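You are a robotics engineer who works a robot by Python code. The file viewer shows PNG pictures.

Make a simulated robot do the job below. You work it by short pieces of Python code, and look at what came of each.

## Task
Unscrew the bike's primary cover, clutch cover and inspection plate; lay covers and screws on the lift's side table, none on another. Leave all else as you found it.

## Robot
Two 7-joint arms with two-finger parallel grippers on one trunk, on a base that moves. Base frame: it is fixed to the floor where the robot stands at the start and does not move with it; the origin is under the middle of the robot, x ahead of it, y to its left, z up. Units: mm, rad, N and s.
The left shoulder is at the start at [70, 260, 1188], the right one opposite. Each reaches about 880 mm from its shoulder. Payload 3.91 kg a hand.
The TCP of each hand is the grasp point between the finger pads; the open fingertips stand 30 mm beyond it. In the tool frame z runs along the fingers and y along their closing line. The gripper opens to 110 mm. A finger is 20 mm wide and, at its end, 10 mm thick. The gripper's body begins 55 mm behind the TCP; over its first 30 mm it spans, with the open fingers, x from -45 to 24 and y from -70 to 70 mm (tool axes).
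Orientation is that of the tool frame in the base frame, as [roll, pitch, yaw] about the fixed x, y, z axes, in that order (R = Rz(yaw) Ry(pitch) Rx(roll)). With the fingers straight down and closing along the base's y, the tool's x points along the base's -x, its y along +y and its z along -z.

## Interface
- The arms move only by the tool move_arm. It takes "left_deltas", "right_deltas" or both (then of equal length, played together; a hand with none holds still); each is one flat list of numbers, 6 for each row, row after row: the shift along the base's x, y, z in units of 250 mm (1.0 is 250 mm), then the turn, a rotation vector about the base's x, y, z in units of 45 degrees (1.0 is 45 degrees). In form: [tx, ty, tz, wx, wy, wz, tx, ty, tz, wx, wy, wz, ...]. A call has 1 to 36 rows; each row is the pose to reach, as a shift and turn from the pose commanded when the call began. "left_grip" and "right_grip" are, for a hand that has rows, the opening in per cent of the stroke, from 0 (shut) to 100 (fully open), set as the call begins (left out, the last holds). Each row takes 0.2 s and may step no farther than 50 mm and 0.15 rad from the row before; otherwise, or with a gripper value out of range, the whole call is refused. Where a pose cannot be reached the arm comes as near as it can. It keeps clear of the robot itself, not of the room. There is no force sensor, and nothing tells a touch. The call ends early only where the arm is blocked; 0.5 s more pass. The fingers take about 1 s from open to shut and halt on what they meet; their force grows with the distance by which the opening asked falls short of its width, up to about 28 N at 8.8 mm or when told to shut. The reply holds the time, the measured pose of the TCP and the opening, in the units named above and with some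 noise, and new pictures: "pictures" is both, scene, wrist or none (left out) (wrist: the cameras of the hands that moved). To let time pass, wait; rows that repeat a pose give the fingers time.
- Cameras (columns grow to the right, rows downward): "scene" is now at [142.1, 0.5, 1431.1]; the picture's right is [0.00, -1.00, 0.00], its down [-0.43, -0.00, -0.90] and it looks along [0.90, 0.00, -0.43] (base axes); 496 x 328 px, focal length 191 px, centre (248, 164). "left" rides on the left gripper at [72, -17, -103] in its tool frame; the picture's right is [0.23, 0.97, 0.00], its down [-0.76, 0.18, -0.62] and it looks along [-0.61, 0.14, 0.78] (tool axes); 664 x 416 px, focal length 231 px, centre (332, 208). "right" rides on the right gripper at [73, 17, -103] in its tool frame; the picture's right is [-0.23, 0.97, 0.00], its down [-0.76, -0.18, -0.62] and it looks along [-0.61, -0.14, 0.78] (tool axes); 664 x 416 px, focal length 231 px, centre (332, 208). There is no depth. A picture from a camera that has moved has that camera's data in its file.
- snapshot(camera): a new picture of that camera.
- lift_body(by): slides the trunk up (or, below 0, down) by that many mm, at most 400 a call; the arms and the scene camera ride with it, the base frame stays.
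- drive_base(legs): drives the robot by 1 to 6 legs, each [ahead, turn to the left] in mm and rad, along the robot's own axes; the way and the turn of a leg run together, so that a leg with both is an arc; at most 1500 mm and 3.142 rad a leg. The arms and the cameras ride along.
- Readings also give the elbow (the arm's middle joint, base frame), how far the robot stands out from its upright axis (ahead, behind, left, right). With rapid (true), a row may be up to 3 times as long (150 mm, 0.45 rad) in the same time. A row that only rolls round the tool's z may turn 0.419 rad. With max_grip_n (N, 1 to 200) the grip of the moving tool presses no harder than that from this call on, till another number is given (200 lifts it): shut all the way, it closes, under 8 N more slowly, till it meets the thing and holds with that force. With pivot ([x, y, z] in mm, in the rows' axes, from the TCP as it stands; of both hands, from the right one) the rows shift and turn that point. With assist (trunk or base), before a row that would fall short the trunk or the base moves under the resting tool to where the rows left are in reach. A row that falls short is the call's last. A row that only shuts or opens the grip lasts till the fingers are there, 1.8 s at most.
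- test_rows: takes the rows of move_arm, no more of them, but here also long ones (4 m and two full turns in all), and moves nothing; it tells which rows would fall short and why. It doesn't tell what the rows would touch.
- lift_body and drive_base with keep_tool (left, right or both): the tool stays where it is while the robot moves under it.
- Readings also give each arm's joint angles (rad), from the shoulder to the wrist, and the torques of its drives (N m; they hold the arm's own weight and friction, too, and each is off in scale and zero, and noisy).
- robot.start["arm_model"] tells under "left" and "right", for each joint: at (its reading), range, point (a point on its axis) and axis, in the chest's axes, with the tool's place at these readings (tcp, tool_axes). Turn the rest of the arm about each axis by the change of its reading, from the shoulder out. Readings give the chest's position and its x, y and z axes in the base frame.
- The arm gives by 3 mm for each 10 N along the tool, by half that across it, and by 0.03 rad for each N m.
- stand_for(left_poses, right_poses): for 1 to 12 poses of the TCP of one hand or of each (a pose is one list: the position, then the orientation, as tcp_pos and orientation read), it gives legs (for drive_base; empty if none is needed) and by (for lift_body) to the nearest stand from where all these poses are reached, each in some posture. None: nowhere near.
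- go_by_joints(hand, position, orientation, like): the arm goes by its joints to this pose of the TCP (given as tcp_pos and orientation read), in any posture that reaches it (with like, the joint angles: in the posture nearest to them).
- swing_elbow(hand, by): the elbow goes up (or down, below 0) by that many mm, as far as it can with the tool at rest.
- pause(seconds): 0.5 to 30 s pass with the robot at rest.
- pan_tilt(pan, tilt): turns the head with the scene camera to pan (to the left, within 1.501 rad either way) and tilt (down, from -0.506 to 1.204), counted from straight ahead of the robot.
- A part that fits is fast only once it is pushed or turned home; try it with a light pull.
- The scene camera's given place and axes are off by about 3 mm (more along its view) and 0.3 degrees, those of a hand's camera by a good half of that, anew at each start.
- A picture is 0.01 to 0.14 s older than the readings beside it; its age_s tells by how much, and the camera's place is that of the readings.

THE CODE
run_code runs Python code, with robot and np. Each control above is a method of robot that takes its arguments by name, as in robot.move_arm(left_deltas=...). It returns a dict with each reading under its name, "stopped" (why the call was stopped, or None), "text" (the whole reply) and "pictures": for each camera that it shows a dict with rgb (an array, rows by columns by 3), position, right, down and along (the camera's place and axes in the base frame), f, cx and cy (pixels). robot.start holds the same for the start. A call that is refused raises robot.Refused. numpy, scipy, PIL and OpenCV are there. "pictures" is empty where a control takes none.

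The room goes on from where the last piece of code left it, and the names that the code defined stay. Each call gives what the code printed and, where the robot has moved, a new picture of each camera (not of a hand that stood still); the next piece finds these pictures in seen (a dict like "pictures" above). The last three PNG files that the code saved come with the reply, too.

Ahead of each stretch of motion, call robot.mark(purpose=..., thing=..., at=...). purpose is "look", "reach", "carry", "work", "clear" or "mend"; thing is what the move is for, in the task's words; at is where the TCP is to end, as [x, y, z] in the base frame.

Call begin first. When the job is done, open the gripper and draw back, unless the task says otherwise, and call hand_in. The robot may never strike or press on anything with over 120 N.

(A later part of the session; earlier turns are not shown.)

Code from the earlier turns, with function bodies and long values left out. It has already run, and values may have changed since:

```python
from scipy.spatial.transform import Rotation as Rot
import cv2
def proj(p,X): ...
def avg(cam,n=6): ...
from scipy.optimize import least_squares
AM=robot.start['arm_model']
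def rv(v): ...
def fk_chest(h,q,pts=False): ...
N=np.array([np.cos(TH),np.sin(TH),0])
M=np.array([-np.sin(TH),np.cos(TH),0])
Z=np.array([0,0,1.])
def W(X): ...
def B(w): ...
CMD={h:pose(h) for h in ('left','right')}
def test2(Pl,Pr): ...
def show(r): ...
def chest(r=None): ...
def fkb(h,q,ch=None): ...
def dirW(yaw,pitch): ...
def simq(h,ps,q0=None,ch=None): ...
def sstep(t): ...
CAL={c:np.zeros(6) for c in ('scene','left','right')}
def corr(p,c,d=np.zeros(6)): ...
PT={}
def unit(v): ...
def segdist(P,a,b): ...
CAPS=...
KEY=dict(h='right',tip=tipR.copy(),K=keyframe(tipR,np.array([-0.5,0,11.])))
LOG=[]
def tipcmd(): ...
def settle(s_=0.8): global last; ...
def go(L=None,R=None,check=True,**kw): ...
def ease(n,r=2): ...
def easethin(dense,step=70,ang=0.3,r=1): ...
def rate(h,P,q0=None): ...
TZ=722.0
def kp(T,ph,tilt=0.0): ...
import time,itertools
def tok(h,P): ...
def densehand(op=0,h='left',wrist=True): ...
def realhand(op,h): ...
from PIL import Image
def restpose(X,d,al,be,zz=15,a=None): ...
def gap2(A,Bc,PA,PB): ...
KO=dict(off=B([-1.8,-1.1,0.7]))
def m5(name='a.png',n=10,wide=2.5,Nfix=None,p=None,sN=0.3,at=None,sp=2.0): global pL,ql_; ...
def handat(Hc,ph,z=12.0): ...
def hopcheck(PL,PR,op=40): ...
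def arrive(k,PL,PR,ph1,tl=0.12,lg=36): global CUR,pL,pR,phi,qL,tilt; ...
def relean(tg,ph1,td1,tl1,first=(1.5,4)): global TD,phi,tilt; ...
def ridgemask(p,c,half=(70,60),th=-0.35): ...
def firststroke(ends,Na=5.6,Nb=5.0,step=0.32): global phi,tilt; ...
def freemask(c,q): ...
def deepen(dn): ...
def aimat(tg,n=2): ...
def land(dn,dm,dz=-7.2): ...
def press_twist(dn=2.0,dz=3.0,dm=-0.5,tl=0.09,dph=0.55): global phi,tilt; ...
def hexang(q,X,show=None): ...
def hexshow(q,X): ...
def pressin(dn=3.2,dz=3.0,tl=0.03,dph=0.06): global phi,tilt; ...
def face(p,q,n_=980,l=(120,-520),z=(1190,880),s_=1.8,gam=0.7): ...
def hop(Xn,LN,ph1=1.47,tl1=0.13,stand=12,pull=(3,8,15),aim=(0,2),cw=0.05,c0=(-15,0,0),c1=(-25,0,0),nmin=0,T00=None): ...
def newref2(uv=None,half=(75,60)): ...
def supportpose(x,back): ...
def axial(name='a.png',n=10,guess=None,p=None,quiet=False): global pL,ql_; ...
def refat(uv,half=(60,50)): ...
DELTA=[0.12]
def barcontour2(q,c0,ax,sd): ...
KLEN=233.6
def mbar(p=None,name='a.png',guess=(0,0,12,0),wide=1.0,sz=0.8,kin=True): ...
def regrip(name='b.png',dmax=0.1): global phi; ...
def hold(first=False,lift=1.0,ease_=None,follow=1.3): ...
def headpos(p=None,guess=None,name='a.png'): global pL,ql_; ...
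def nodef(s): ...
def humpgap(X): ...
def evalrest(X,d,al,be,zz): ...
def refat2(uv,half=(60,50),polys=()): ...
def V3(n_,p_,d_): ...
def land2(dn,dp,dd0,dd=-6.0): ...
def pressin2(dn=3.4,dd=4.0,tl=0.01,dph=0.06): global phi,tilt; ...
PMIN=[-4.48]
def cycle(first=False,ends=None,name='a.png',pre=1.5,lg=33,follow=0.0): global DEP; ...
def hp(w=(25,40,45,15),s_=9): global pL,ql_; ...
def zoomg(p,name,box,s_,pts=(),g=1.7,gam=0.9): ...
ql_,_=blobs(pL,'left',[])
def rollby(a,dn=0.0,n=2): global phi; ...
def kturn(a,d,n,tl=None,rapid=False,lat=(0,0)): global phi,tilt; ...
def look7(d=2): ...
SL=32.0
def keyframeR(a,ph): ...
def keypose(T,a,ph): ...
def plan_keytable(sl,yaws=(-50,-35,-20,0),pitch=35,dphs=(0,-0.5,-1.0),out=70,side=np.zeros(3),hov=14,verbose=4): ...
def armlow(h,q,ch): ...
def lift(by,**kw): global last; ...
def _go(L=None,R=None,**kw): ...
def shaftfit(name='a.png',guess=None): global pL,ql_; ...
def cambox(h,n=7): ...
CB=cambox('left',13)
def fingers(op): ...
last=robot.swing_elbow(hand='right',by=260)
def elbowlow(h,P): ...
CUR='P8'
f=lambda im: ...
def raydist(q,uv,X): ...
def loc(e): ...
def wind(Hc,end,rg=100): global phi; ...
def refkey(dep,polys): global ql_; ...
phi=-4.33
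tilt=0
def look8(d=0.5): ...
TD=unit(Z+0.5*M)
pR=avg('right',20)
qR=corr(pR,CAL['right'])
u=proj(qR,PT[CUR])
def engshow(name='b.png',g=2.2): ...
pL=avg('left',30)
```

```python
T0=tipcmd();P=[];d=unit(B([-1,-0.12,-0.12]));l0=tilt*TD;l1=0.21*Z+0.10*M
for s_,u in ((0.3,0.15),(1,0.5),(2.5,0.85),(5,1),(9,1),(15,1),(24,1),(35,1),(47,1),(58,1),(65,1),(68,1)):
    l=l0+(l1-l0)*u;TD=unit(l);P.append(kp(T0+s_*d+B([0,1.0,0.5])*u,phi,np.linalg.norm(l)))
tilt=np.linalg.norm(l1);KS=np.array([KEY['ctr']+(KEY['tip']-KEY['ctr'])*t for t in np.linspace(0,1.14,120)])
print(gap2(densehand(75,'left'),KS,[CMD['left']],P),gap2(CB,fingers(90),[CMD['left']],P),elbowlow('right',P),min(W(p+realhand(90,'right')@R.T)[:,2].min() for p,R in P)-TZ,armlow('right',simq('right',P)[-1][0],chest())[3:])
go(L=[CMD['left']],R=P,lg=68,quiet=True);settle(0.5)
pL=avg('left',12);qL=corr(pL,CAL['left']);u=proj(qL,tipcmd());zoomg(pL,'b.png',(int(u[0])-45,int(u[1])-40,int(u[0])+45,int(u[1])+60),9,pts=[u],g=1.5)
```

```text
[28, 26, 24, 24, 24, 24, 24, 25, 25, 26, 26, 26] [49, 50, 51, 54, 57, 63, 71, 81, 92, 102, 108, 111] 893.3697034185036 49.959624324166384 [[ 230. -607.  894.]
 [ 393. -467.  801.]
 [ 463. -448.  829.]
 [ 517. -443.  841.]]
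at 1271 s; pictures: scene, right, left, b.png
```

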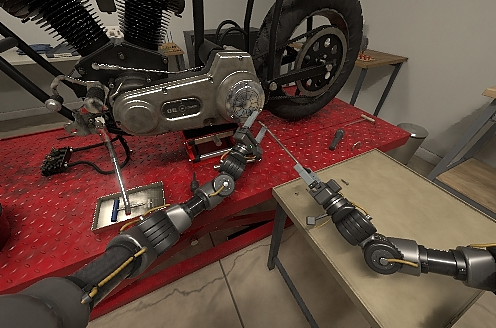

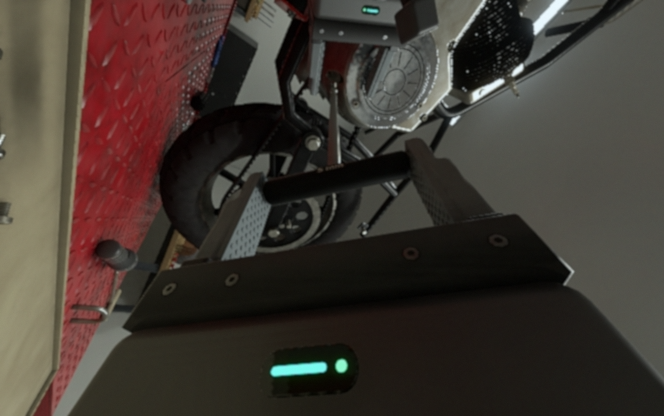

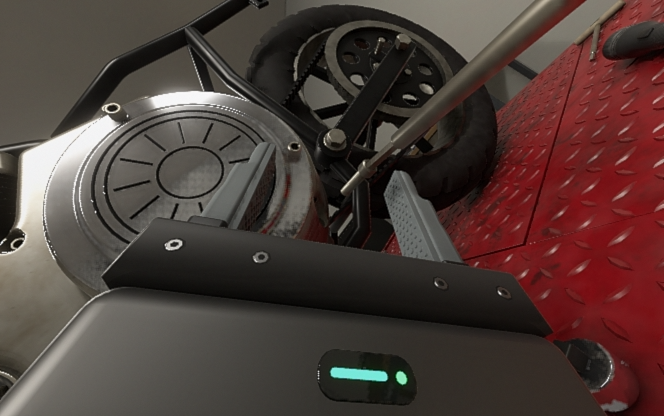

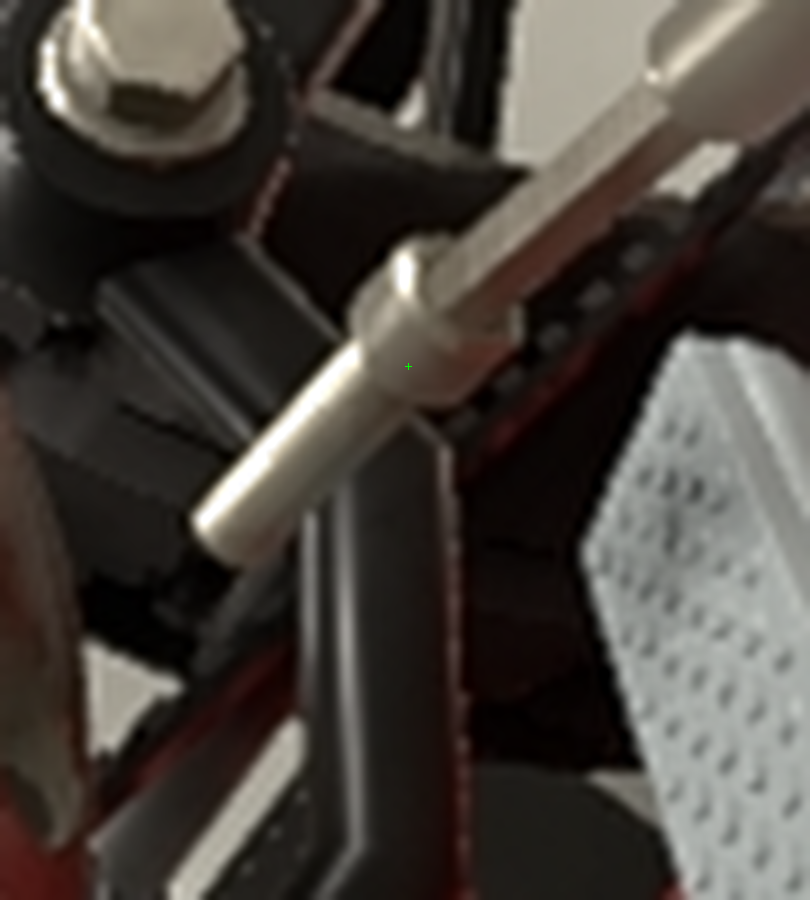

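```python
def jointlow(h,P,ch=None):
    ch=ch or chest();o=[]
    for s_ in simq(h,P):
        J=W(np.array(fkb(h,s_[0],ch)[2]));o.append((J[3,2],J[4:,2].min()))
    return np.min(o,0).round()
def plan_keytable(sl,yaws=(-20,-10,0,10),pitch=24,dphs=(0,0.3),hov=5,verbose=4,back=60,up=110,v0=0.15):
    p0,R0=CMD['right'];T0=tipcmd();a0=R0@KEY['K'][:,2];ph0=phi;res=[];w0=W(a0);y0=np.degrees(np.arctan2(w0[1],w0[0]));pt0=-np.degrees(np.arcsin(w0[2]))
    for yaw,dph in itertools.product(yaws,dphs):
        a1=B(dirW(yaw,pitch));E=B([sl[0],sl[1],TZ+3+3]);T1=E-SL*a1+hov*Z;D=[];c0=T0+B([-back,-30,0]);c1=T1+B([20,20,up])
        for t in np.linspace(0,1,150):
            T=(1-t)**3*T0+3*t*(1-t)**2*c0+3*t*t*(1-t)*c1+t**3*T1;u=sstep(t)
            # the tip dips only as far as the hand needs to stay over the table
            need=np.degrees(np.arcsin(np.clip((TZ+135-T[2])/260,-1,1)));pt=max(pt0+(3-pt0)*min(1,t/0.5),min(pitch,need+ (pitch-np.degrees(np.arcsin((TZ+135-T1[2])/260)))*t**4))
            D.append(keypose(T,B(dirW(y0+(yaw-y0)*u,pt)),ph0+dph*u))
        P=easethin(D,step=38,ang=0.12,r=2)
        if not tok('right',P): continue
        a=rate('right',P);low=min(W(p+realhand(90,'right')@R.T)[:,2].min() for p,R in P)-TZ;jl=jointlow('right',P)
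        res.append((a['travel']+2*a['maxstep']-3*min(a['marg'],0.3)+0.05*max(0,840-jl[0])+0.05*max(0,800-jl[1]),P,a,yaw,dph,round(low),jl,a1,T1))
    res.sort(key=lambda t:t[0])
    for r_ in res[:verbose]: print(r_[2:7])
    return res
res=plan_keytable((695,-725));P=res[0][1]
print(gap2(densehand(75,'left'),KS,[CMD['left']],P[:6]));print([(W(p+R@KEY['tip']).round().tolist(),round(np.degrees(-np.arcsin(R[2,2])))) for p,R in P])
```

```text
({'n': 13, 'err': np.float64(0.0), 'marg': np.float64(0.27), 'travel': np.float64(1.7), 'maxstep': np.float64(0.21), 'q': array([ 1.09,  1.61, -1.6 ,  2.06,  0.07, -0.16,  2.12])}, -10, 0, 60, array([901., 811.]))
({'n': 13, 'err': np.float64(0.0), 'marg': np.float64(0.34), 'travel': np.float64(1.9), 'maxstep': np.float64(0.21), 'q': array([ 1.15,  1.58, -1.59,  1.8 , -0.01,  0.23,  2.08])}, 0, 0, 61, array([902., 812.]))
({'n': 13, 'err': np.float64(0.0), 'marg': np.float64(0.27), 'travel': np.float64(1.9), 'maxstep': np.float64(0.21), 'q': array([ 1.09,  1.61, -1.59,  2.06,  0.07, -0.17,  2.42])}, -10, 0.3, 60, array([901., 811.]))
({'n': 13, 'err': np.float64(0.0), 'marg': np.float64(0.33), 'travel': np.float64(2.0), 'maxstep': np.float64(0.21), 'q': array([ 1.15,  1.58, -1.59,  1.81, -0.02,  0.22,  2.38])}, 0, 0.3, 61, array([902., 812.]))
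[24, 16, 35, 70, 112, 155]
[([885.0, -411.0, 923.0], -11), ([869.0, -426.0, 921.0], -9), ([845.0, -454.0, 914.0], -6), ([821.0, -485.0, 905.0], -3), ([797.0, -518.0, 895.0], -1), ([774.0, -553.0, 882.0], 2), ([752.0, -586.0, 867.0], 3), ([732.0, -618.0, 851.0], 3), ([711.0, -652.0, 831.0], 5), ([689.0, -686.0, 803.0], 11), ([674.0, -709.0, 774.0], 17), ([668.0, -718.0, 755.0], 21), ([666.0, -720.0, 746.0], 24)]
at 1271 s; pictures: scene
```

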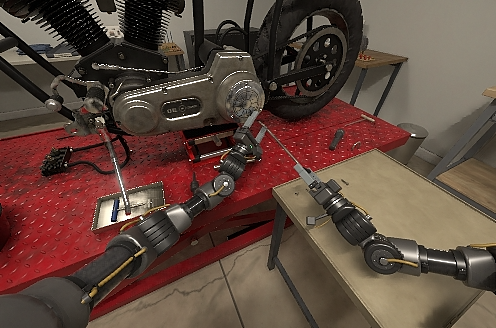

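```python
_,P,a,yaw,dph,low,jl,a1,T1=res[0]
robot.mark(purpose='carry',thing='primary cover screw, on the key, to the side table',at=[float(x) for x in P[-1][0]])
p1,R1=P[-1];h=unit(a1*[1,1,0])
P=P+[(p1-3*Z,R1),(p1-5*Z-1*h,R1),(p1-6*Z-5*h,R1),(p1-6*Z-11*h,R1),(p1-4*Z-20*h,R1),(p1+2*Z-28*h,R1)]
go(R=P,quiet=True);phi+=dph;settle(0.5);show(last)
pS=avg('scene',12);qS=corr(pS,CAL['scene']);u=proj(qS,tipcmd());zoomg(pS,'b.png',(int(u[0])-35,int(u[1])-25,int(u[0])+25,int(u[1])+20),15,pts=[u],g=1.2)
pR=avg('right',12);qR=corr(pR,CAL['right']);u=proj(qR,tipcmd());zoomg(pR,'c.png',(int(u[0])-30,int(u[1])-30,int(u[0])+40,int(u[1])+30),12,pts=[u],g=1.2)
```

```text
t=1275.5 stopped=None
 left W=[ 896.4 -384.3  926.9] err=[-0.7 -2.1 -0.5] rot=[ 0.    -0.011 -0.   ] grip=74.6 q=[ 0.85  0.07 -0.94  1.08  0.42  0.19  2.49]
 right W=[ 412.1 -675.3  849.9] err=[ 0.8 -1.3 -0.3] rot=[-0.003  0.008 -0.006] grip=89.7 q=[ 1.04  1.68 -1.58  2.11  0.1  -0.14  2.11]
at 1275 s; pictures: scene, right, b.png, c.png
```

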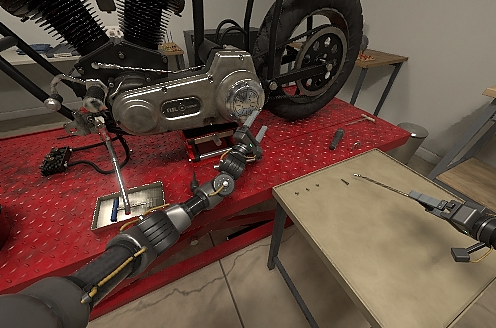

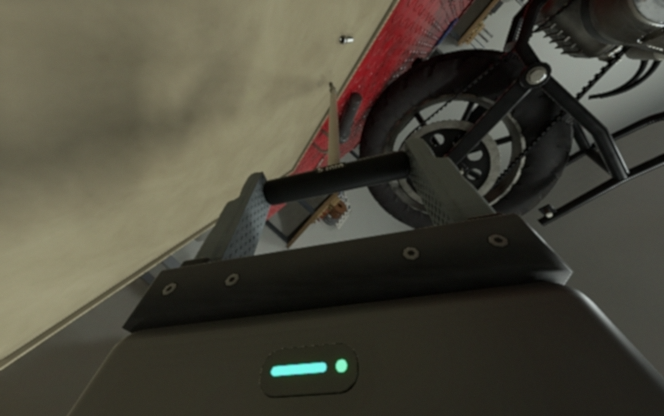

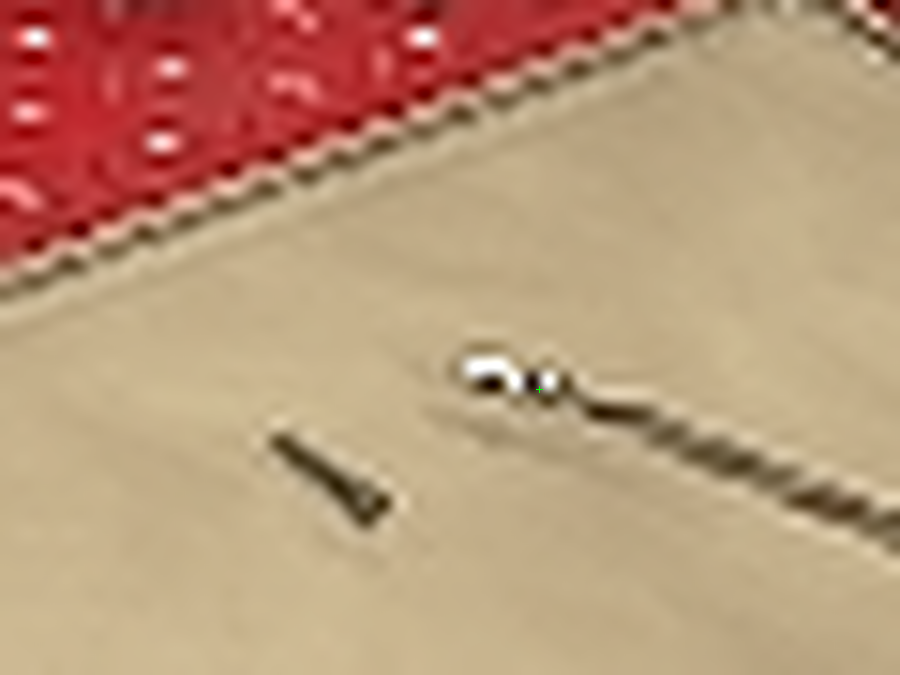

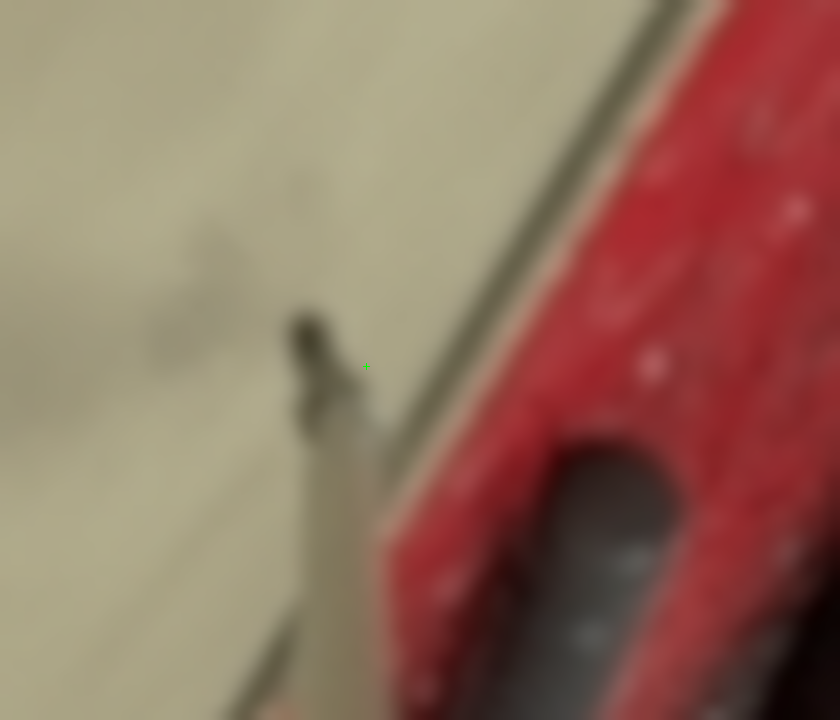

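```python
E=B([690,-725,TZ+4.5]);T0=tipcmd();a0=CMD['right'][1]@KEY['K'][:,2];E0=T0+SL*a0;P=[]
for t in ease(8,1):
    a=B(dirW(-10,24+34*t));P.append(keypose(E0+(E-E0)*min(1,2*t)-SL*a,a,phi))
p1,R1=P[-1];P+=[(p1-2*Z,R1),(p1-2*Z-2*h,R1)]
print(tok('right',P),rate('right',P),jointlow('right',P))
go(R=P,quiet=True);settle(0.5)
pS=avg('scene',12);qS=corr(pS,CAL['scene']);u=proj(qS,tipcmd());zoomg(pS,'b.png',(int(u[0])-35,int(u[1])-25,int(u[0])+25,int(u[1])+20),15,pts=[u],g=1.2)
pR=avg('right',12);qR=corr(pR,CAL['right']);u=proj(qR,tipcmd());zoomg(pR,'c.png',(int(u[0])-30,int(u[1])-30,int(u[0])+40,int(u[1])+30),12,pts=[u],g=1.2)
```

```text
True {'n': 10, 'err': np.float64(0.0), 'marg': np.float64(0.05), 'travel': np.float64(2.0), 'maxstep': np.float64(0.28), 'q': array([ 1.69,  1.08, -1.28,  1.61, -1.41, -0.05,  2.5 ])} [1062.  919.]
at 1278 s; pictures: scene, right, b.png, c.png
```

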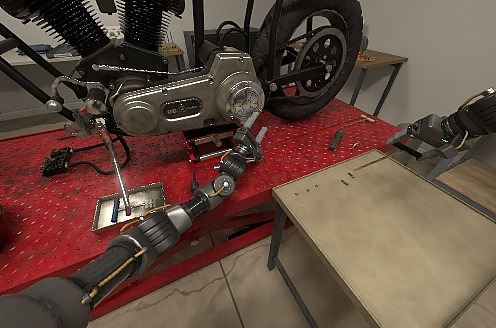

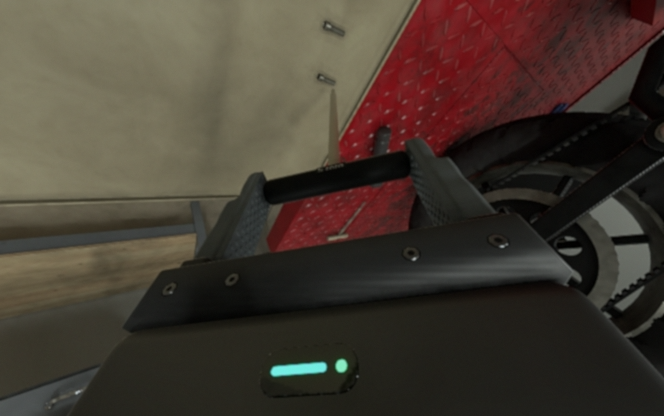

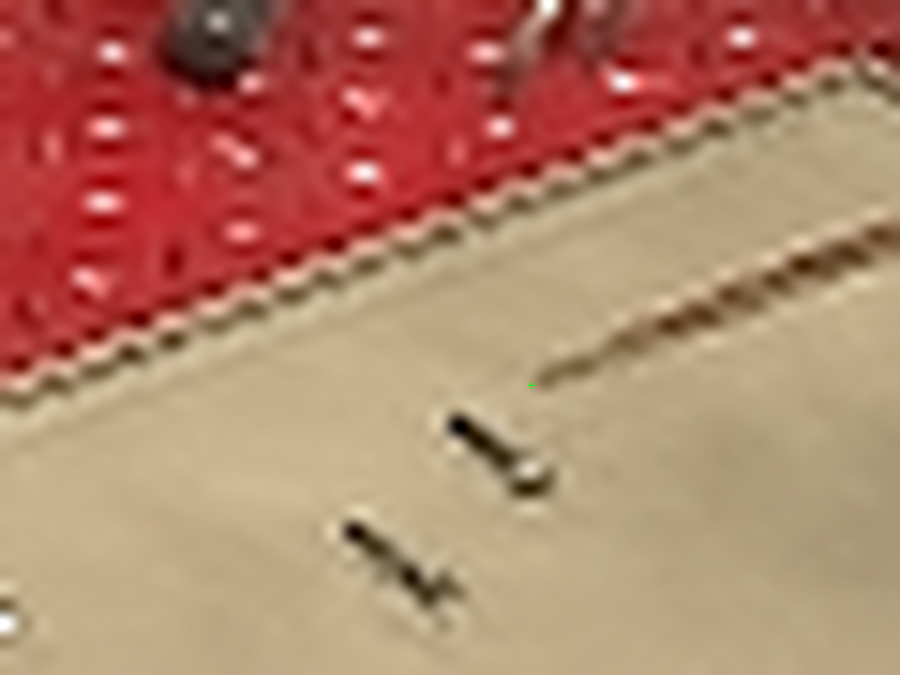

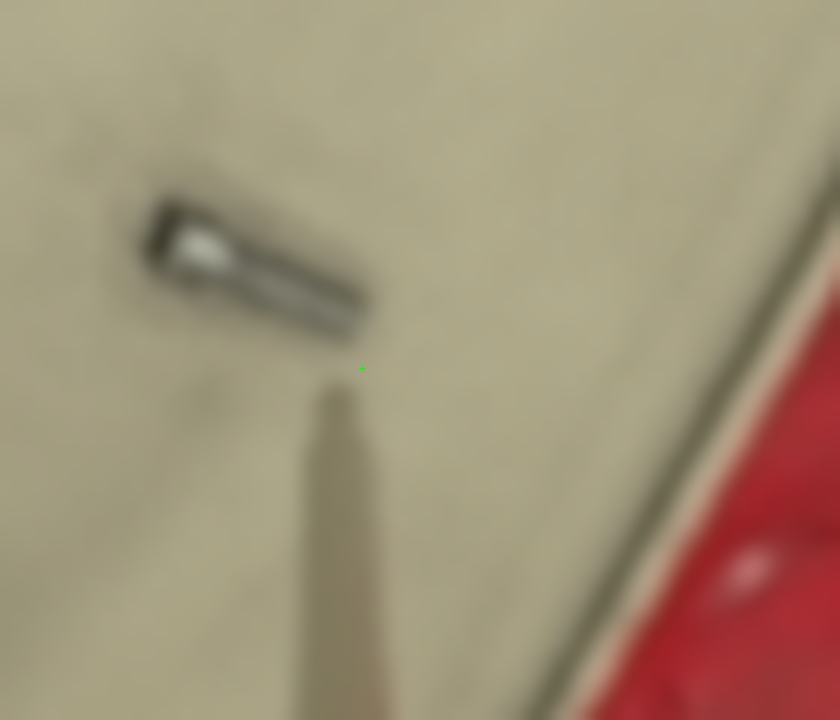

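```python
def az(a): return np.cos(np.radians(a))*M+np.sin(np.radians(a))*Z
def plan_arrive(k,LN,drag=240,ph1=None,tl=0.12,stand=16,c0=(-10,20,140),c1=(-110,-30,-15),lb=40,lead=3,step=50,op=45,lc=(0,0,0),vf=0.7):
    """right hand from anywhere, left hand from its last place, to the screw k"""
    global TD
    X=PT[k];TD=-az(drag);ph1=1.571-DELTA[0]+0.02 if ph1 is None else ph1;p0,R0=CMD['right'];T0=tipcmd();Tb=X-stand*N+1.5*TD
    a0=R0@KEY['K'][:,2];a1=unit(N+np.tan(tl)*TD);ph0=phi;D=[];dR=Rot.from_matrix(R0@keyframeR(a0,ph0).T).as_rotvec()
    for t in np.linspace(0,1,150):
        T=(1-t)**3*T0+3*t*(1-t)**2*(T0+B(c0))+3*t*t*(1-t)*(Tb+B(c1))+t**3*Tb;v=sstep(min(1,t/vf));R=rv(dR*(1-v))@keyframeR(unit(a0+(a1-a0)*v),ph0+(ph1-ph0)*t);D.append((T-R@KEY['tip'],R))
    PR=easethin(D,step=step,ang=0.36 if abs(ph1-ph0)>2 else 0.2,r=2);n=len(PR)
    pl0,Rl0=CMD['left'];pl1,Rl1=restpose(X,*LN[:3],zz=LN[3]);w=Rot.from_matrix(Rl1@Rl0.T).as_rotvec();S0=pl0+15*Rl0[:,2];S1=pl1+15*Rl1[:,2];PL=[]
    S1=S1+Rl1[:,1]*((-TD*tl*LN[0]*0.6)@Rl1[:,1])
    for i in range(1,n+1):
        t=sstep(min(1,i/(n-lead)));Rl=rv(w*t)@Rl0;S=(1-t)**3*S0+3*t*(1-t)**2*(S0-lb*N+B(lc))+3*t*t*(1-t)*(S1-lb*N+B(lc))+t**3*S1;PL.append((S-15*Rl[:,2],Rl))
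    HL=realhand(op,'left');KR=np.array([KEY['ctr']+(KEY['tip']-KEY['ctr'])*t for t in np.linspace(0,1,100)]);t2=test2(PL,PR)[:200];print(t2);print('R',rate('right',PR),jointlow('right',PR));print('L',rate('left',PL),jointlow('left',PL))
    gl=[round(min(bikegap2(W(p+HL@R.T)).min(),99)) for p,R in PL];gt=[round(min(bikegap2(W(p+KR@R.T)).min(),99)) for p,R in PR];gs=gap2(densehand(op,'left'),KR,PL,PR);gh=min(gap2(HL,realhand(90,'right'),PL,PR))
    print('left-bike',gl);print('key-bike',gt);print('left-key',gs,'hands',gh)
    return PL,PR,ph1,('every row' in t2 and min(gl)>3 and min(gt)>3 and min(gs)>12 and gh>12)
def bikegap2(X):
    g=[humpgap(X)+np.where(X[:,0]>970,np.maximum(X[:,2]-1120,0)*0.5,0),np.hypot(np.maximum(np.hypot(X[:,1]-0,X[:,2]-1004)-45,0),np.maximum(957-X[:,0],0)),X[:,2]-760]
    g+=[segdist(X,a,b)-rr for a,b,rr in CAPS]
    return np.min(g,0)
PL,PR,ph1,ok=plan_arrive('P1',(44,58,30,13),c0=(20,40,120),c1=(-120,-40,-20),lb=45);print(ok)
```

```text
every row is in reach
R {'n': 14, 'err': np.float64(0.0), 'marg': np.float64(0.1), 'travel': np.float64(4.4), 'maxstep': np.float64(0.54), 'q': array([ 0.76,  0.28, -1.46,  2.01,  0.88, -0.67,  1.93])} [803. 818.]
L {'n': 14, 'err': np.float64(0.0), 'marg': np.float64(0.2), 'travel': np.float64(2.0), 'maxstep': np.float64(0.2), 'q': array([ 1.18,  0.62, -1.  ,  1.67, -0.7 , -0.62,  2.8 ])} [834. 824.]
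left-bike [7, 14, 20, 23, 21, 15, 5, 16, 21, 20, 17, 17, 17, 17]
key-bike [8, 37, 65, 83, 98, 99, 99, 99, 91, 63, 42, 45, 22, 7]
left-key [384, 354, 303, 269, 247, 231, 214, 185, 148, 106, 61, 20, 20, 23] hands 74
True
at 1278 s; pictures: scene
```

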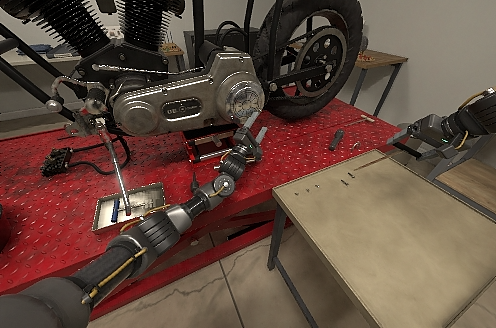

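```python
c,C=chest();cw=W(c)
def phirange(X,ch):
    o=[];p,R=handat(X+(0-KLEN)*N,0.0,19);lo,hi=np.array(AM['right']['range']).T;cc,CC=ch;q=np.array([1.0,0.4,-1.5,2.0,0.8,-0.7,1.0])
    for q3 in (-0.6,-1.0,-1.4,-1.8,-2.2,-2.55):
        def f(x):
            qq=np.r_[x[:2],q3,x[2:]];t,r=fk_chest('right',qq);return np.r_[(cc+CC@t-p)/100,Rot.from_matrix(CC@r@R.T).as_rotvec()*2]
        S=least_squares(f,np.delete(q,2),bounds=(np.delete(lo,2),np.delete(hi,2)));qq=np.r_[S.x[:2],q3,S.x[2:]]
        if S.cost<1e-5: o.append('q3 %.1f phi %.2f..%.2f q5 %.2f el %s'%(q3,-3-qq[6],3-qq[6],qq[4],W(fkb('right',qq,ch)[2][3]).round().astype(int)[1:]))
    return o
for k,dzs in (('P1',(0,60,120)),('P5',(120,))):
    for dz in dzs: print(k,'z',round(cw[2]+dz),*phirange(PT[k] if k!='P5' else B([985,-247.3,1088]),(c+dz*Z,C)),sep='\n   ')
```

```text
P1
   z
   1074
   q3 -0.6 phi -2.79..3.21 q5 0.20 el [-236  727]
   q3 -1.0 phi -3.01..2.99 q5 0.60 el [-364  750]
   q3 -1.4 phi -3.19..2.81 q5 0.93 el [-443  816]
   q3 -1.8 phi -3.36..2.64 q5 1.24 el [-476  899]
P1
   z
   1134
   q3 -0.6 phi -2.85..3.15 q5 0.15 el [-244  774]
   q3 -1.0 phi -3.07..2.93 q5 0.54 el [-360  792]
   q3 -1.4 phi -3.25..2.75 q5 0.87 el [-435  846]
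   q3 -1.8 phi -3.42..2.58 q5 1.17 el [-469  917]
P1
   z
   1194
   q3 -0.6 phi -2.89..3.11 q5 0.12 el [-250  826]
   q3 -1.0 phi -3.12..2.88 q5 0.50 el [-354  841]
   q3 -1.4 phi -3.32..2.68 q5 0.82 el [-424  885]
   q3 -1.8 phi -3.49..2.51 q5 1.11 el [-458  945]
   q3 -2.2 phi -3.66..2.34 q5 1.39 el [-455 1011]
P5
   z
   1194
   q3 -0.6 phi -2.84..3.16 q5 0.23 el [-262  858]
   q3 -1.0 phi -3.07..2.93 q5 0.60 el [-392  895]
   q3 -1.4 phi -3.26..2.74 q5 0.91 el [-469  971]
   q3 -1.8 phi -3.43..2.57 q5 1.20 el [-498 1061]
at 1278 s; pictures: none, as the robot has not moved
```

```python
robot.mark(purpose='reach',thing='primary cover screw at the bottom, with the 5 mm key',at=[float(x) for x in kp(PT['P1'],1.6)[0]])
lift(120,keep_tool='left')
PL,PR,ph1,ok=plan_arrive('P1',(44,58,30,13),c0=(20,60,40),c1=(-120,-40,-20),lb=55);print(ok)
assert ok and jointlow('right',PR)[0]>835
arrive('P1',PL,PR,ph1,tl=0.12,lg=40)
```

```text
None [  0.3   1.1 116.8]
t=1280.6 stopped=None
 left W=[ 896.6 -383.7  926.3] err=[0. 0. 0.] rot=[0. 0. 0.] grip=74.6 q=[ 0.8  -0.12 -0.83  0.53  0.46  0.66  2.5 ]
 right W=[ 539.  -698.6 1085.7] err=[-0.1 -1.2  0.2] rot=[-0.001  0.01   0.002] grip=89.7 q=[ 1.78  1.08 -1.42  1.61 -1.35 -0.02  2.51]
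every row is in reach
R {'n': 14, 'err': np.float64(0.0), 'marg': np.float64(0.13), 'travel': np.float64(4.3), 'maxstep': np.float64(0.56), 'q': array([ 0.63,  0.28, -1.52,  1.74,  0.88, -0.37,  2.07])} [889. 844.]
L {'n': 14, 'err': np.float64(0.0), 'marg': np.float64(0.3), 'travel': np.float64(2.3), 'maxstep': np.float64(0.22), 'q': array([ 0.95,  0.59, -1.05,  1.57, -0.37, -0.57,  2.51])} [917. 845.]
left-bike [9, 17, 26, 31, 29, 23, 11, 17, 22, 20, 17, 17, 17, 17]
key-bike [99, 99, 99, 99, 99, 99, 99, 99, 91, 64, 41, 44, 22, 7]
left-key [358, 320, 276, 247, 231, 222, 206, 181, 147, 106, 62, 19, 20, 23] hands 74
True
t=1284.5 stopped=None
 left W=[ 933.8 -219.8  931.6] err=[-0.5  1.4  0.9] rot=[0.005 0.001 0.002] grip=44.6 q=[ 1.    0.62 -1.14  1.58 -0.34 -0.56  2.56]
 right W=[ 715.3 -246.7  902.6] err=[-2.9 -1.8  0.6] rot=[-0.003  0.012 -0.   ] grip=89.7 q=[ 0.65  0.29 -1.56  1.76  0.9  -0.4   2.08]
predicted [322.6 203.6]
at 1285 s; pictures: scene, right, left, a.png
```

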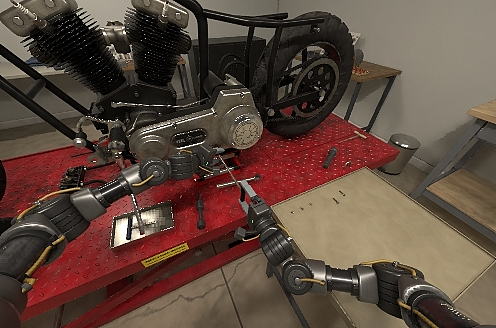

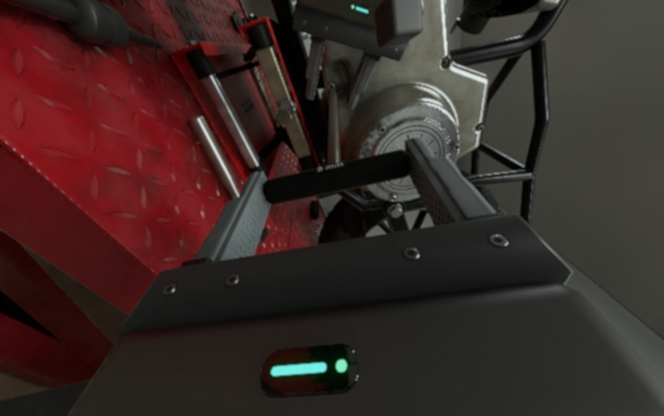

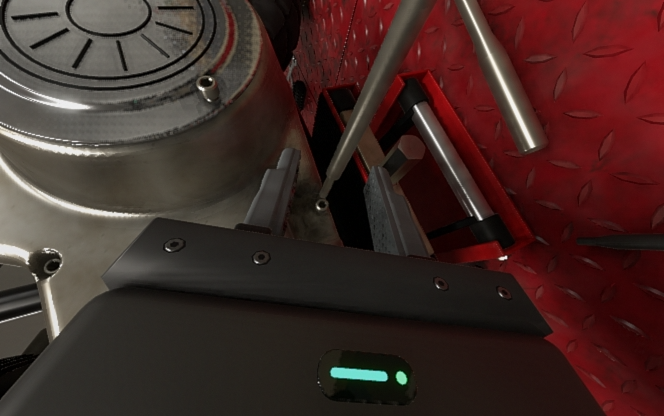

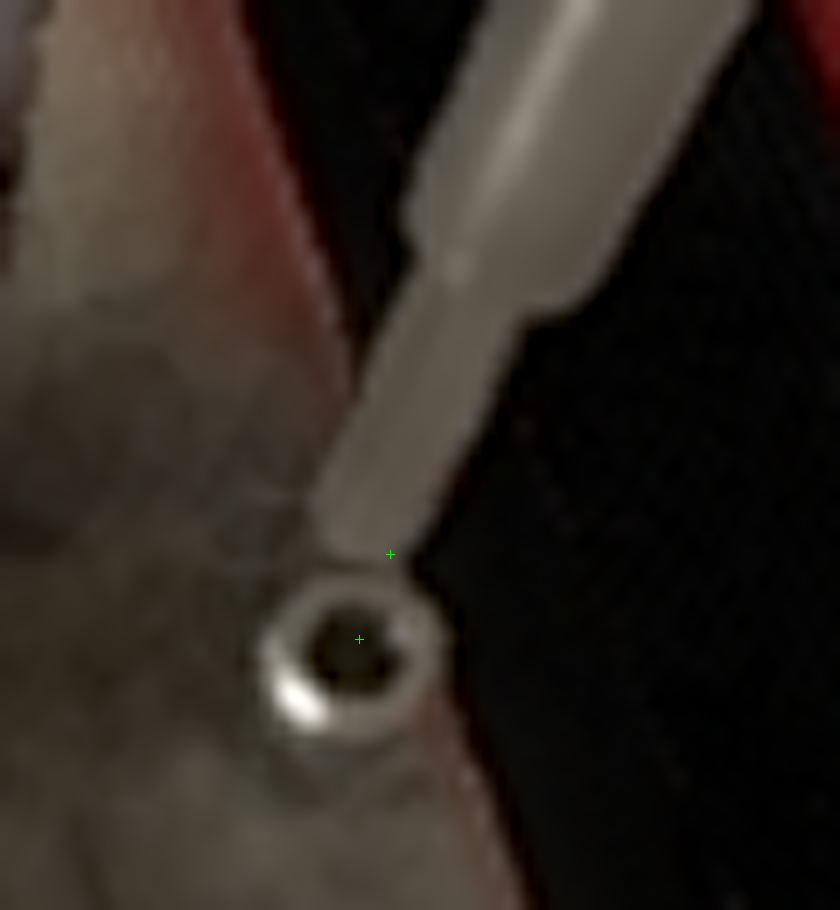

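```python
import inspect,time
pL=avg('left',20);qL=corr(pL,CAL['left']);Image.fromarray(cv2.resize(np.asarray(pL['rgb']).astype(np.uint8),None,fx=1.6,fy=1.6)).save('c.png')
newref2((322.2,204.5));KO['off']=np.zeros(3);e=m5(p=pL,wide=6,sp=5,at=[-17,*W(tipcmd()-PT[CUR])[1:]]);print(loc(e),W(TD))
```

```text
socket [322.1  204.77]
ref shift [-0.5  1.2]
mask 1128
corner at 21 deg amp 0.08 r 2.72 [-0.02 -0.02]
t 1284.5 phi 1.62 tip [-17.04  -1.16   2.09] cmd [-16.    0.8   1.3] axis [0.061 0.098] score 43 err [-2.9 -1.8  0.6] scale 0.00 tq [11.99, -3.1, 3.95, 5.5, 1.63, 0.96, 0.27]
[-17.04   2.05   1.23] [-0.     0.5    0.866]
at 1285 s; pictures: c.png, b.png, a.png
```

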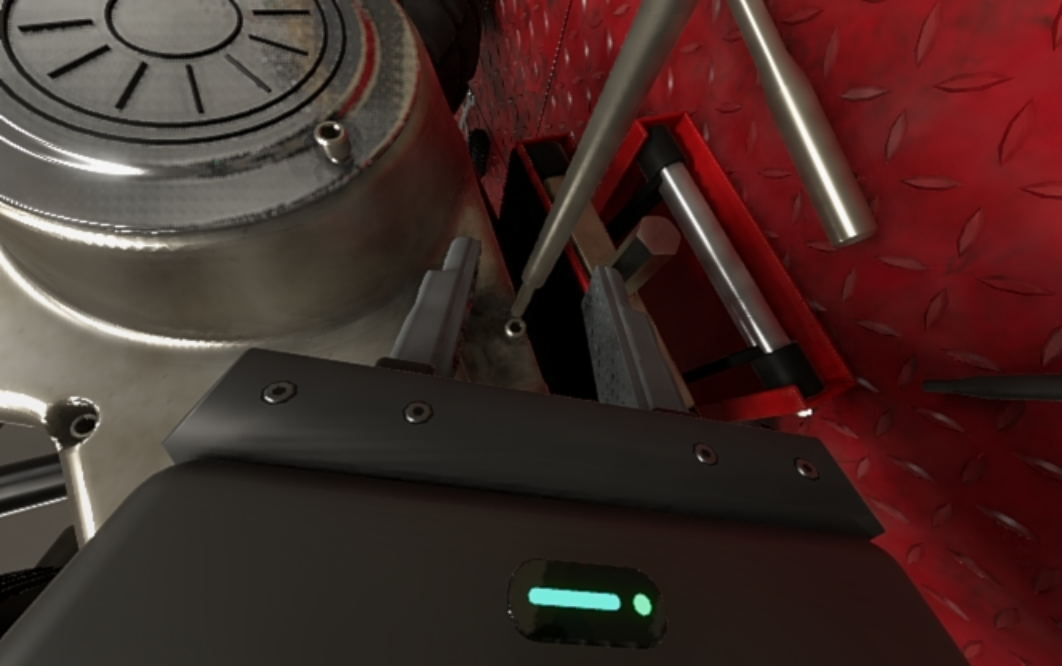

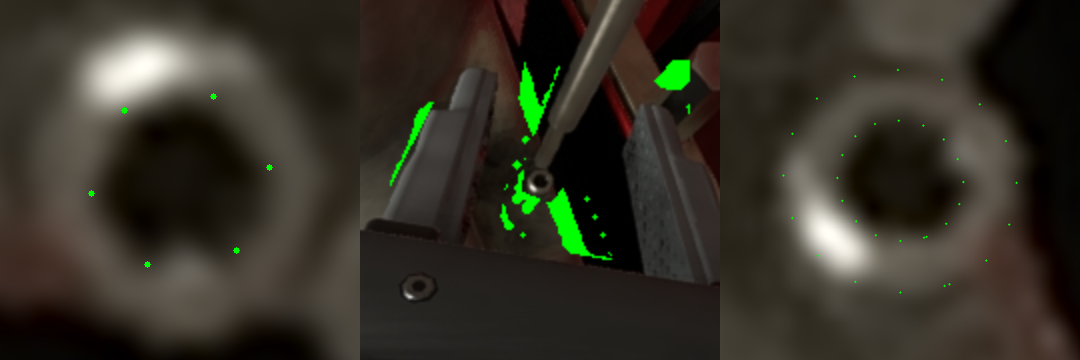

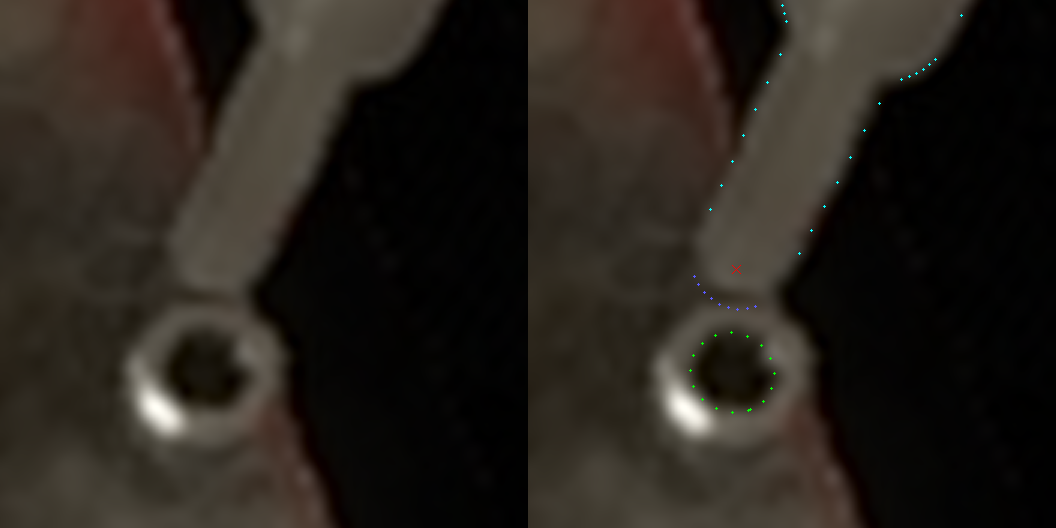

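```python
refat2((322.1,204.77),polys=[[(324,213),(337,208),(350,243),(334,243)],[(303,135),(312,132),(319,168),(312,172)],[(20,150),(60,175),(150,200),(225,190),(222,208),(150,222),(40,200),(10,170)],[(306,198),(314,198),(316,216),(324,216),(326,232),(304,232)]])
PMIN[0]=-3.25
e=m5(p=pL,wide=2,sp=5,at=[-17.8,-1.3,1.9],name=None)
aimat(W(-4.5*N+1.5*TD),4);e=m5(at=W(-4.5*N+1.5*TD),wide=4,sp=4);print(loc(e))
```

```text
ref shift [-0.5  1.2]
mask 2586
t 1284.5 phi 1.62 tip [-17.82  -0.77   2.48] cmd [-16.    0.8   1.3] axis [0.063 0.1  ] score 44 err [-2.9 -1.8  0.6] scale 0.00 tq [11.99, -3.1, 3.95, 5.5, 1.63, 0.96, 0.27]
tip in tool [  0.2   0.8 252.6]
t 1286.2 phi 1.62 tip [-4.53  2.07  2.53] cmd [-2.7  0.8  1.3] axis [0.073 0.103] score 45 err [-0.1 -1.9  0.3] scale -0.02 tq [12.61, -3.81, 4.21, 5.17, 1.74, 0.94, 0.28]
[-4.53 -0.52  3.22]
at 1286 s; pictures: scene, right, b.png, a.png
```

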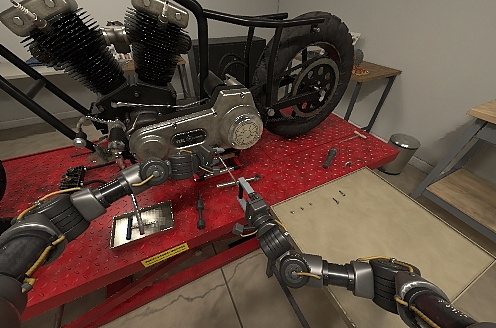

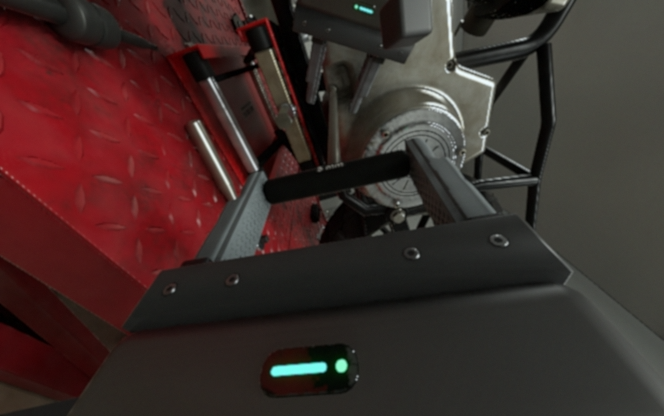

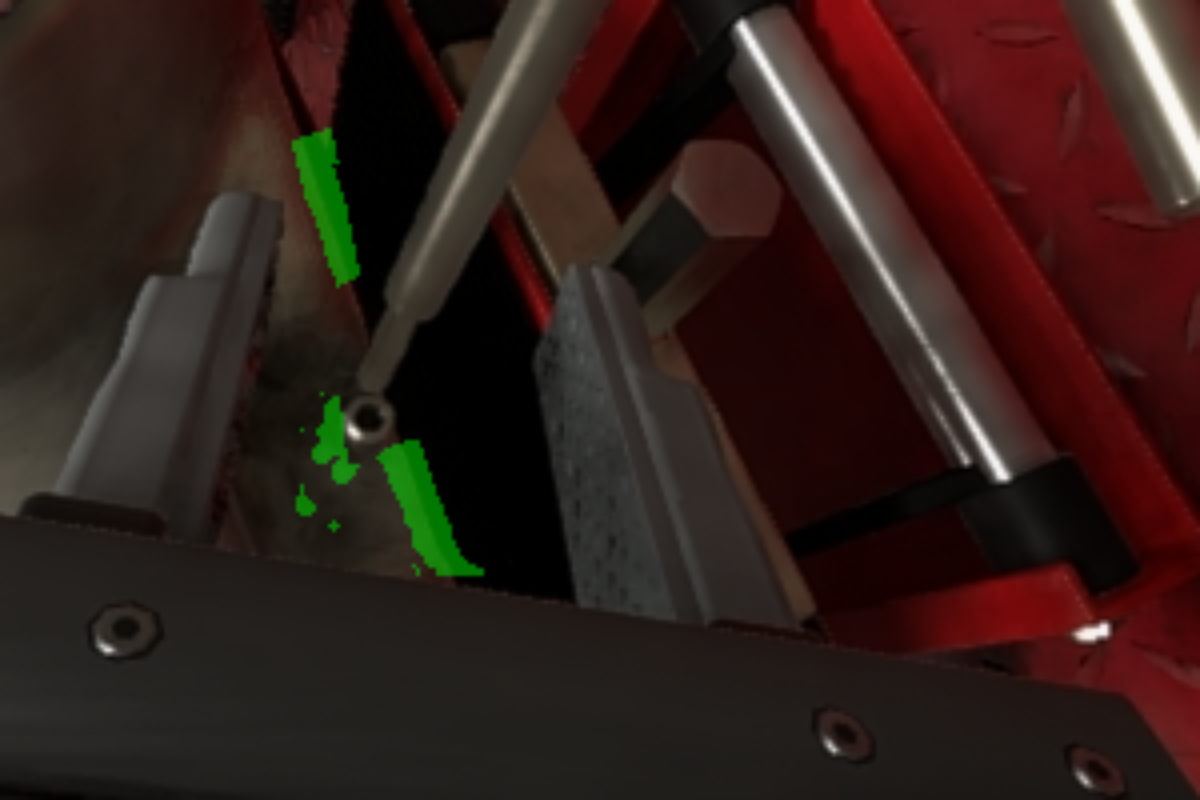

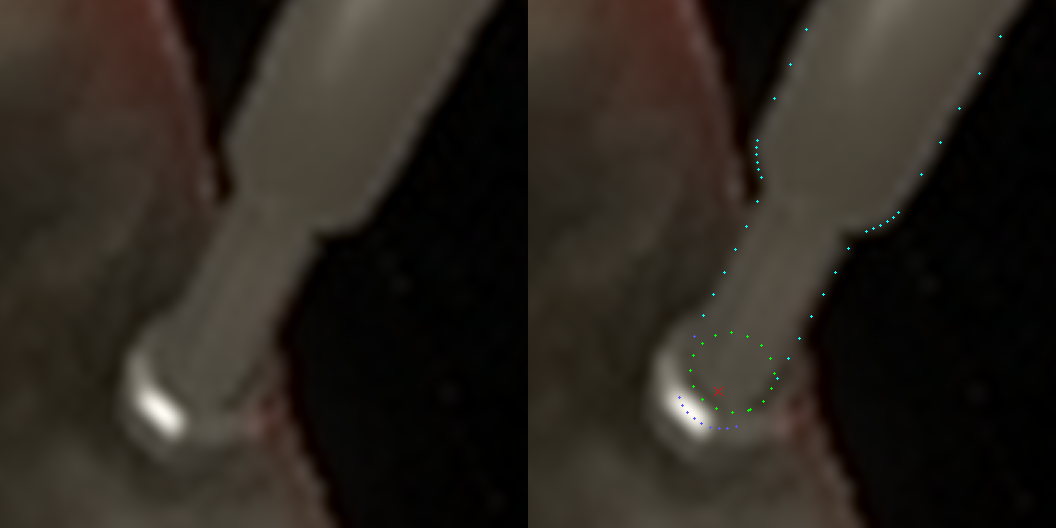

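```python
robot.mark(purpose='work',thing='primary cover screw',at=[float(x) for x in kp(PT[CUR],0.0)[0]])
KO['off']=np.zeros(3)
T0=tipcmd();go(R=[kp(T0+V3(*d),phi,tilt) for d in ([1.0,0.1,-0.1],[2.6,0.2,-0.2],[3.6,0.2,-0.3])],quiet=True);settle(0.5);e=m5(at=W(1.5*TD),wide=3,sp=3);print(loc(e))
```

```text
t 1287.3 phi 1.62 tip [-0.03  0.7   0.91] cmd [0.9 0.4 1.1] axis [0.065 0.1  ] score 41 err [-3.  -1.2 -0.3] scale -1.09 tq [14.2, -5.39, 5.55, 4.62, 1.76, 0.77, 0.24]
[-0.03 -0.15  1.14]
at 1287 s; pictures: scene, a.png
```

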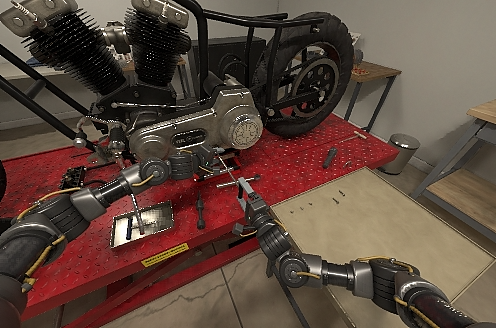

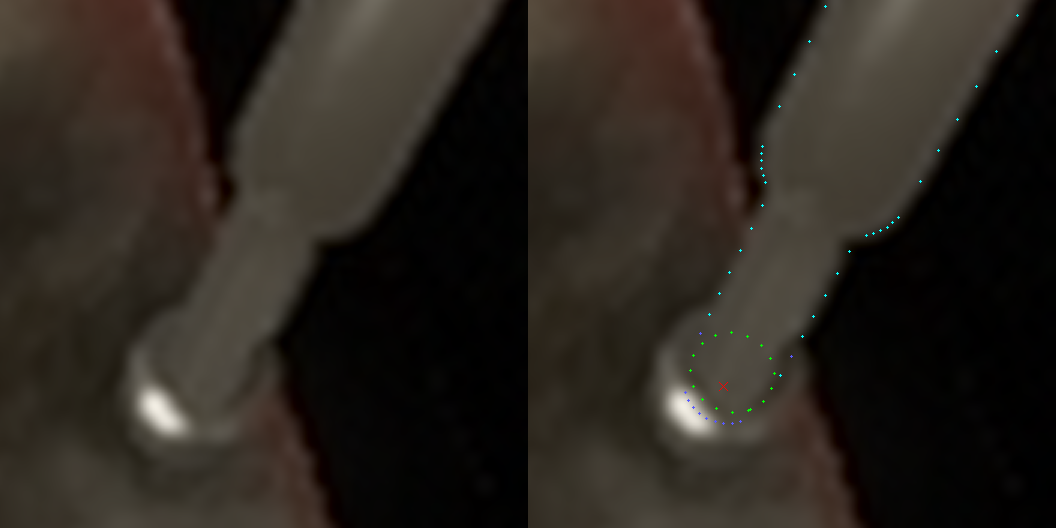

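```python
T0=tipcmd();go(R=[kp(T0+V3(*d),phi,tilt) for d in ([-0.9,0.1,-0.8],[-0.8,0.1,-3],[-0.6,0.1,-5],[-0.6,0.1,-6.4])],quiet=True);settle(0.5);e=m5(at=[0.5,0,0],wide=4,sp=4);print(loc(e))
```

```text
t 1288.8 phi 1.62 tip [0.47 0.57 0.63] cmd [ 0.3 -2.9 -4.4] axis [0.082 0.117] score 39 err [-3.2 -0.7  3. ] scale -0.80 tq [13.05, -3.88, 4.73, 4.02, 1.6, 0.29, 0.26]
[ 0.47 -0.18  0.83]
at 1289 s; pictures: scene, right, a.png
```

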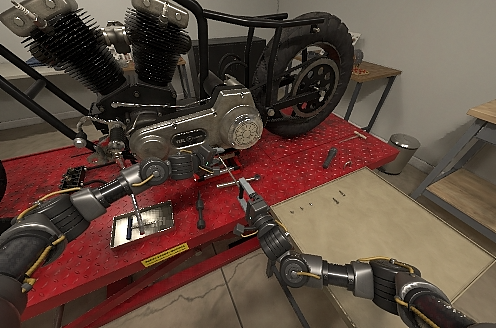

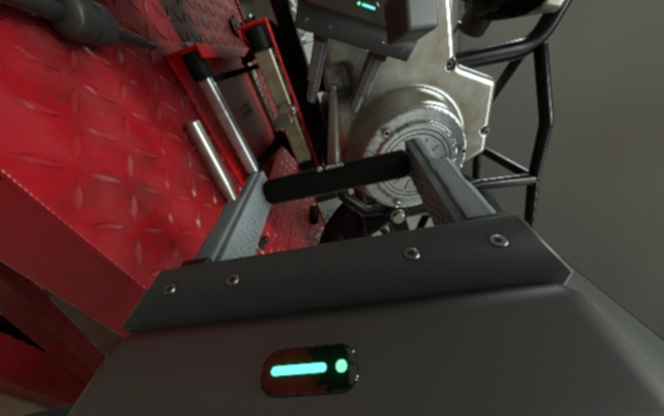

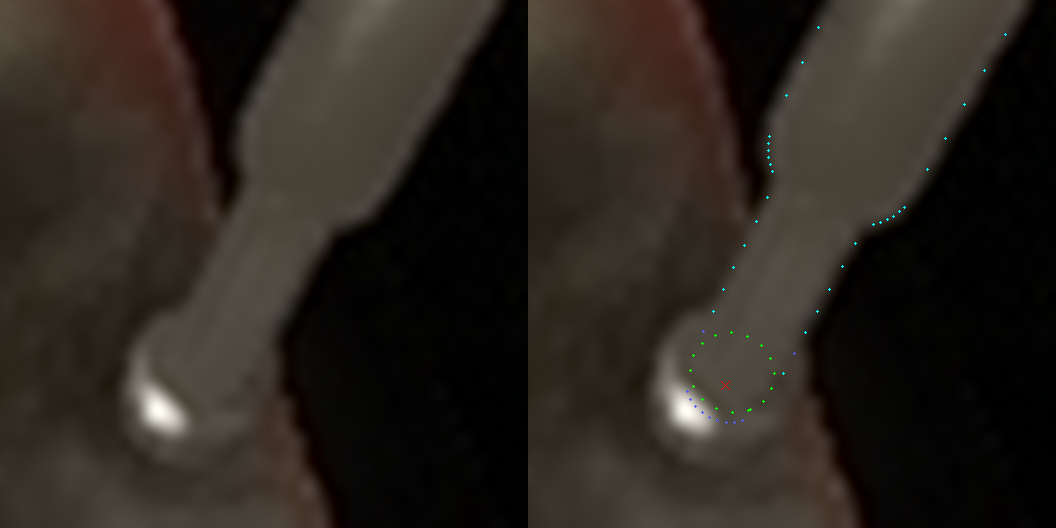

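```python
T0=tipcmd();go(R=[kp(T0+V3(*d),phi,tilt) for d in ([-0.9,0,-0.4],[-1.4,0,-0.8])],quiet=True);settle(0.5);e=m5(at=[0.5,0,0],wide=4,sp=4);print(loc(e))
```

```text
t 1290.1 phi 1.62 tip [0.47 0.49 0.06] cmd [-1.1 -3.3 -5. ] axis [0.084 0.116] score 39 err [-0.3 -0.8  1.3] scale -0.18 tq [11.15, -3.07, 3.34, 4.29, 1.37, 0.25, 0.27]
[ 0.47 -0.39  0.3 ]
at 1290 s; pictures: scene, a.png
```

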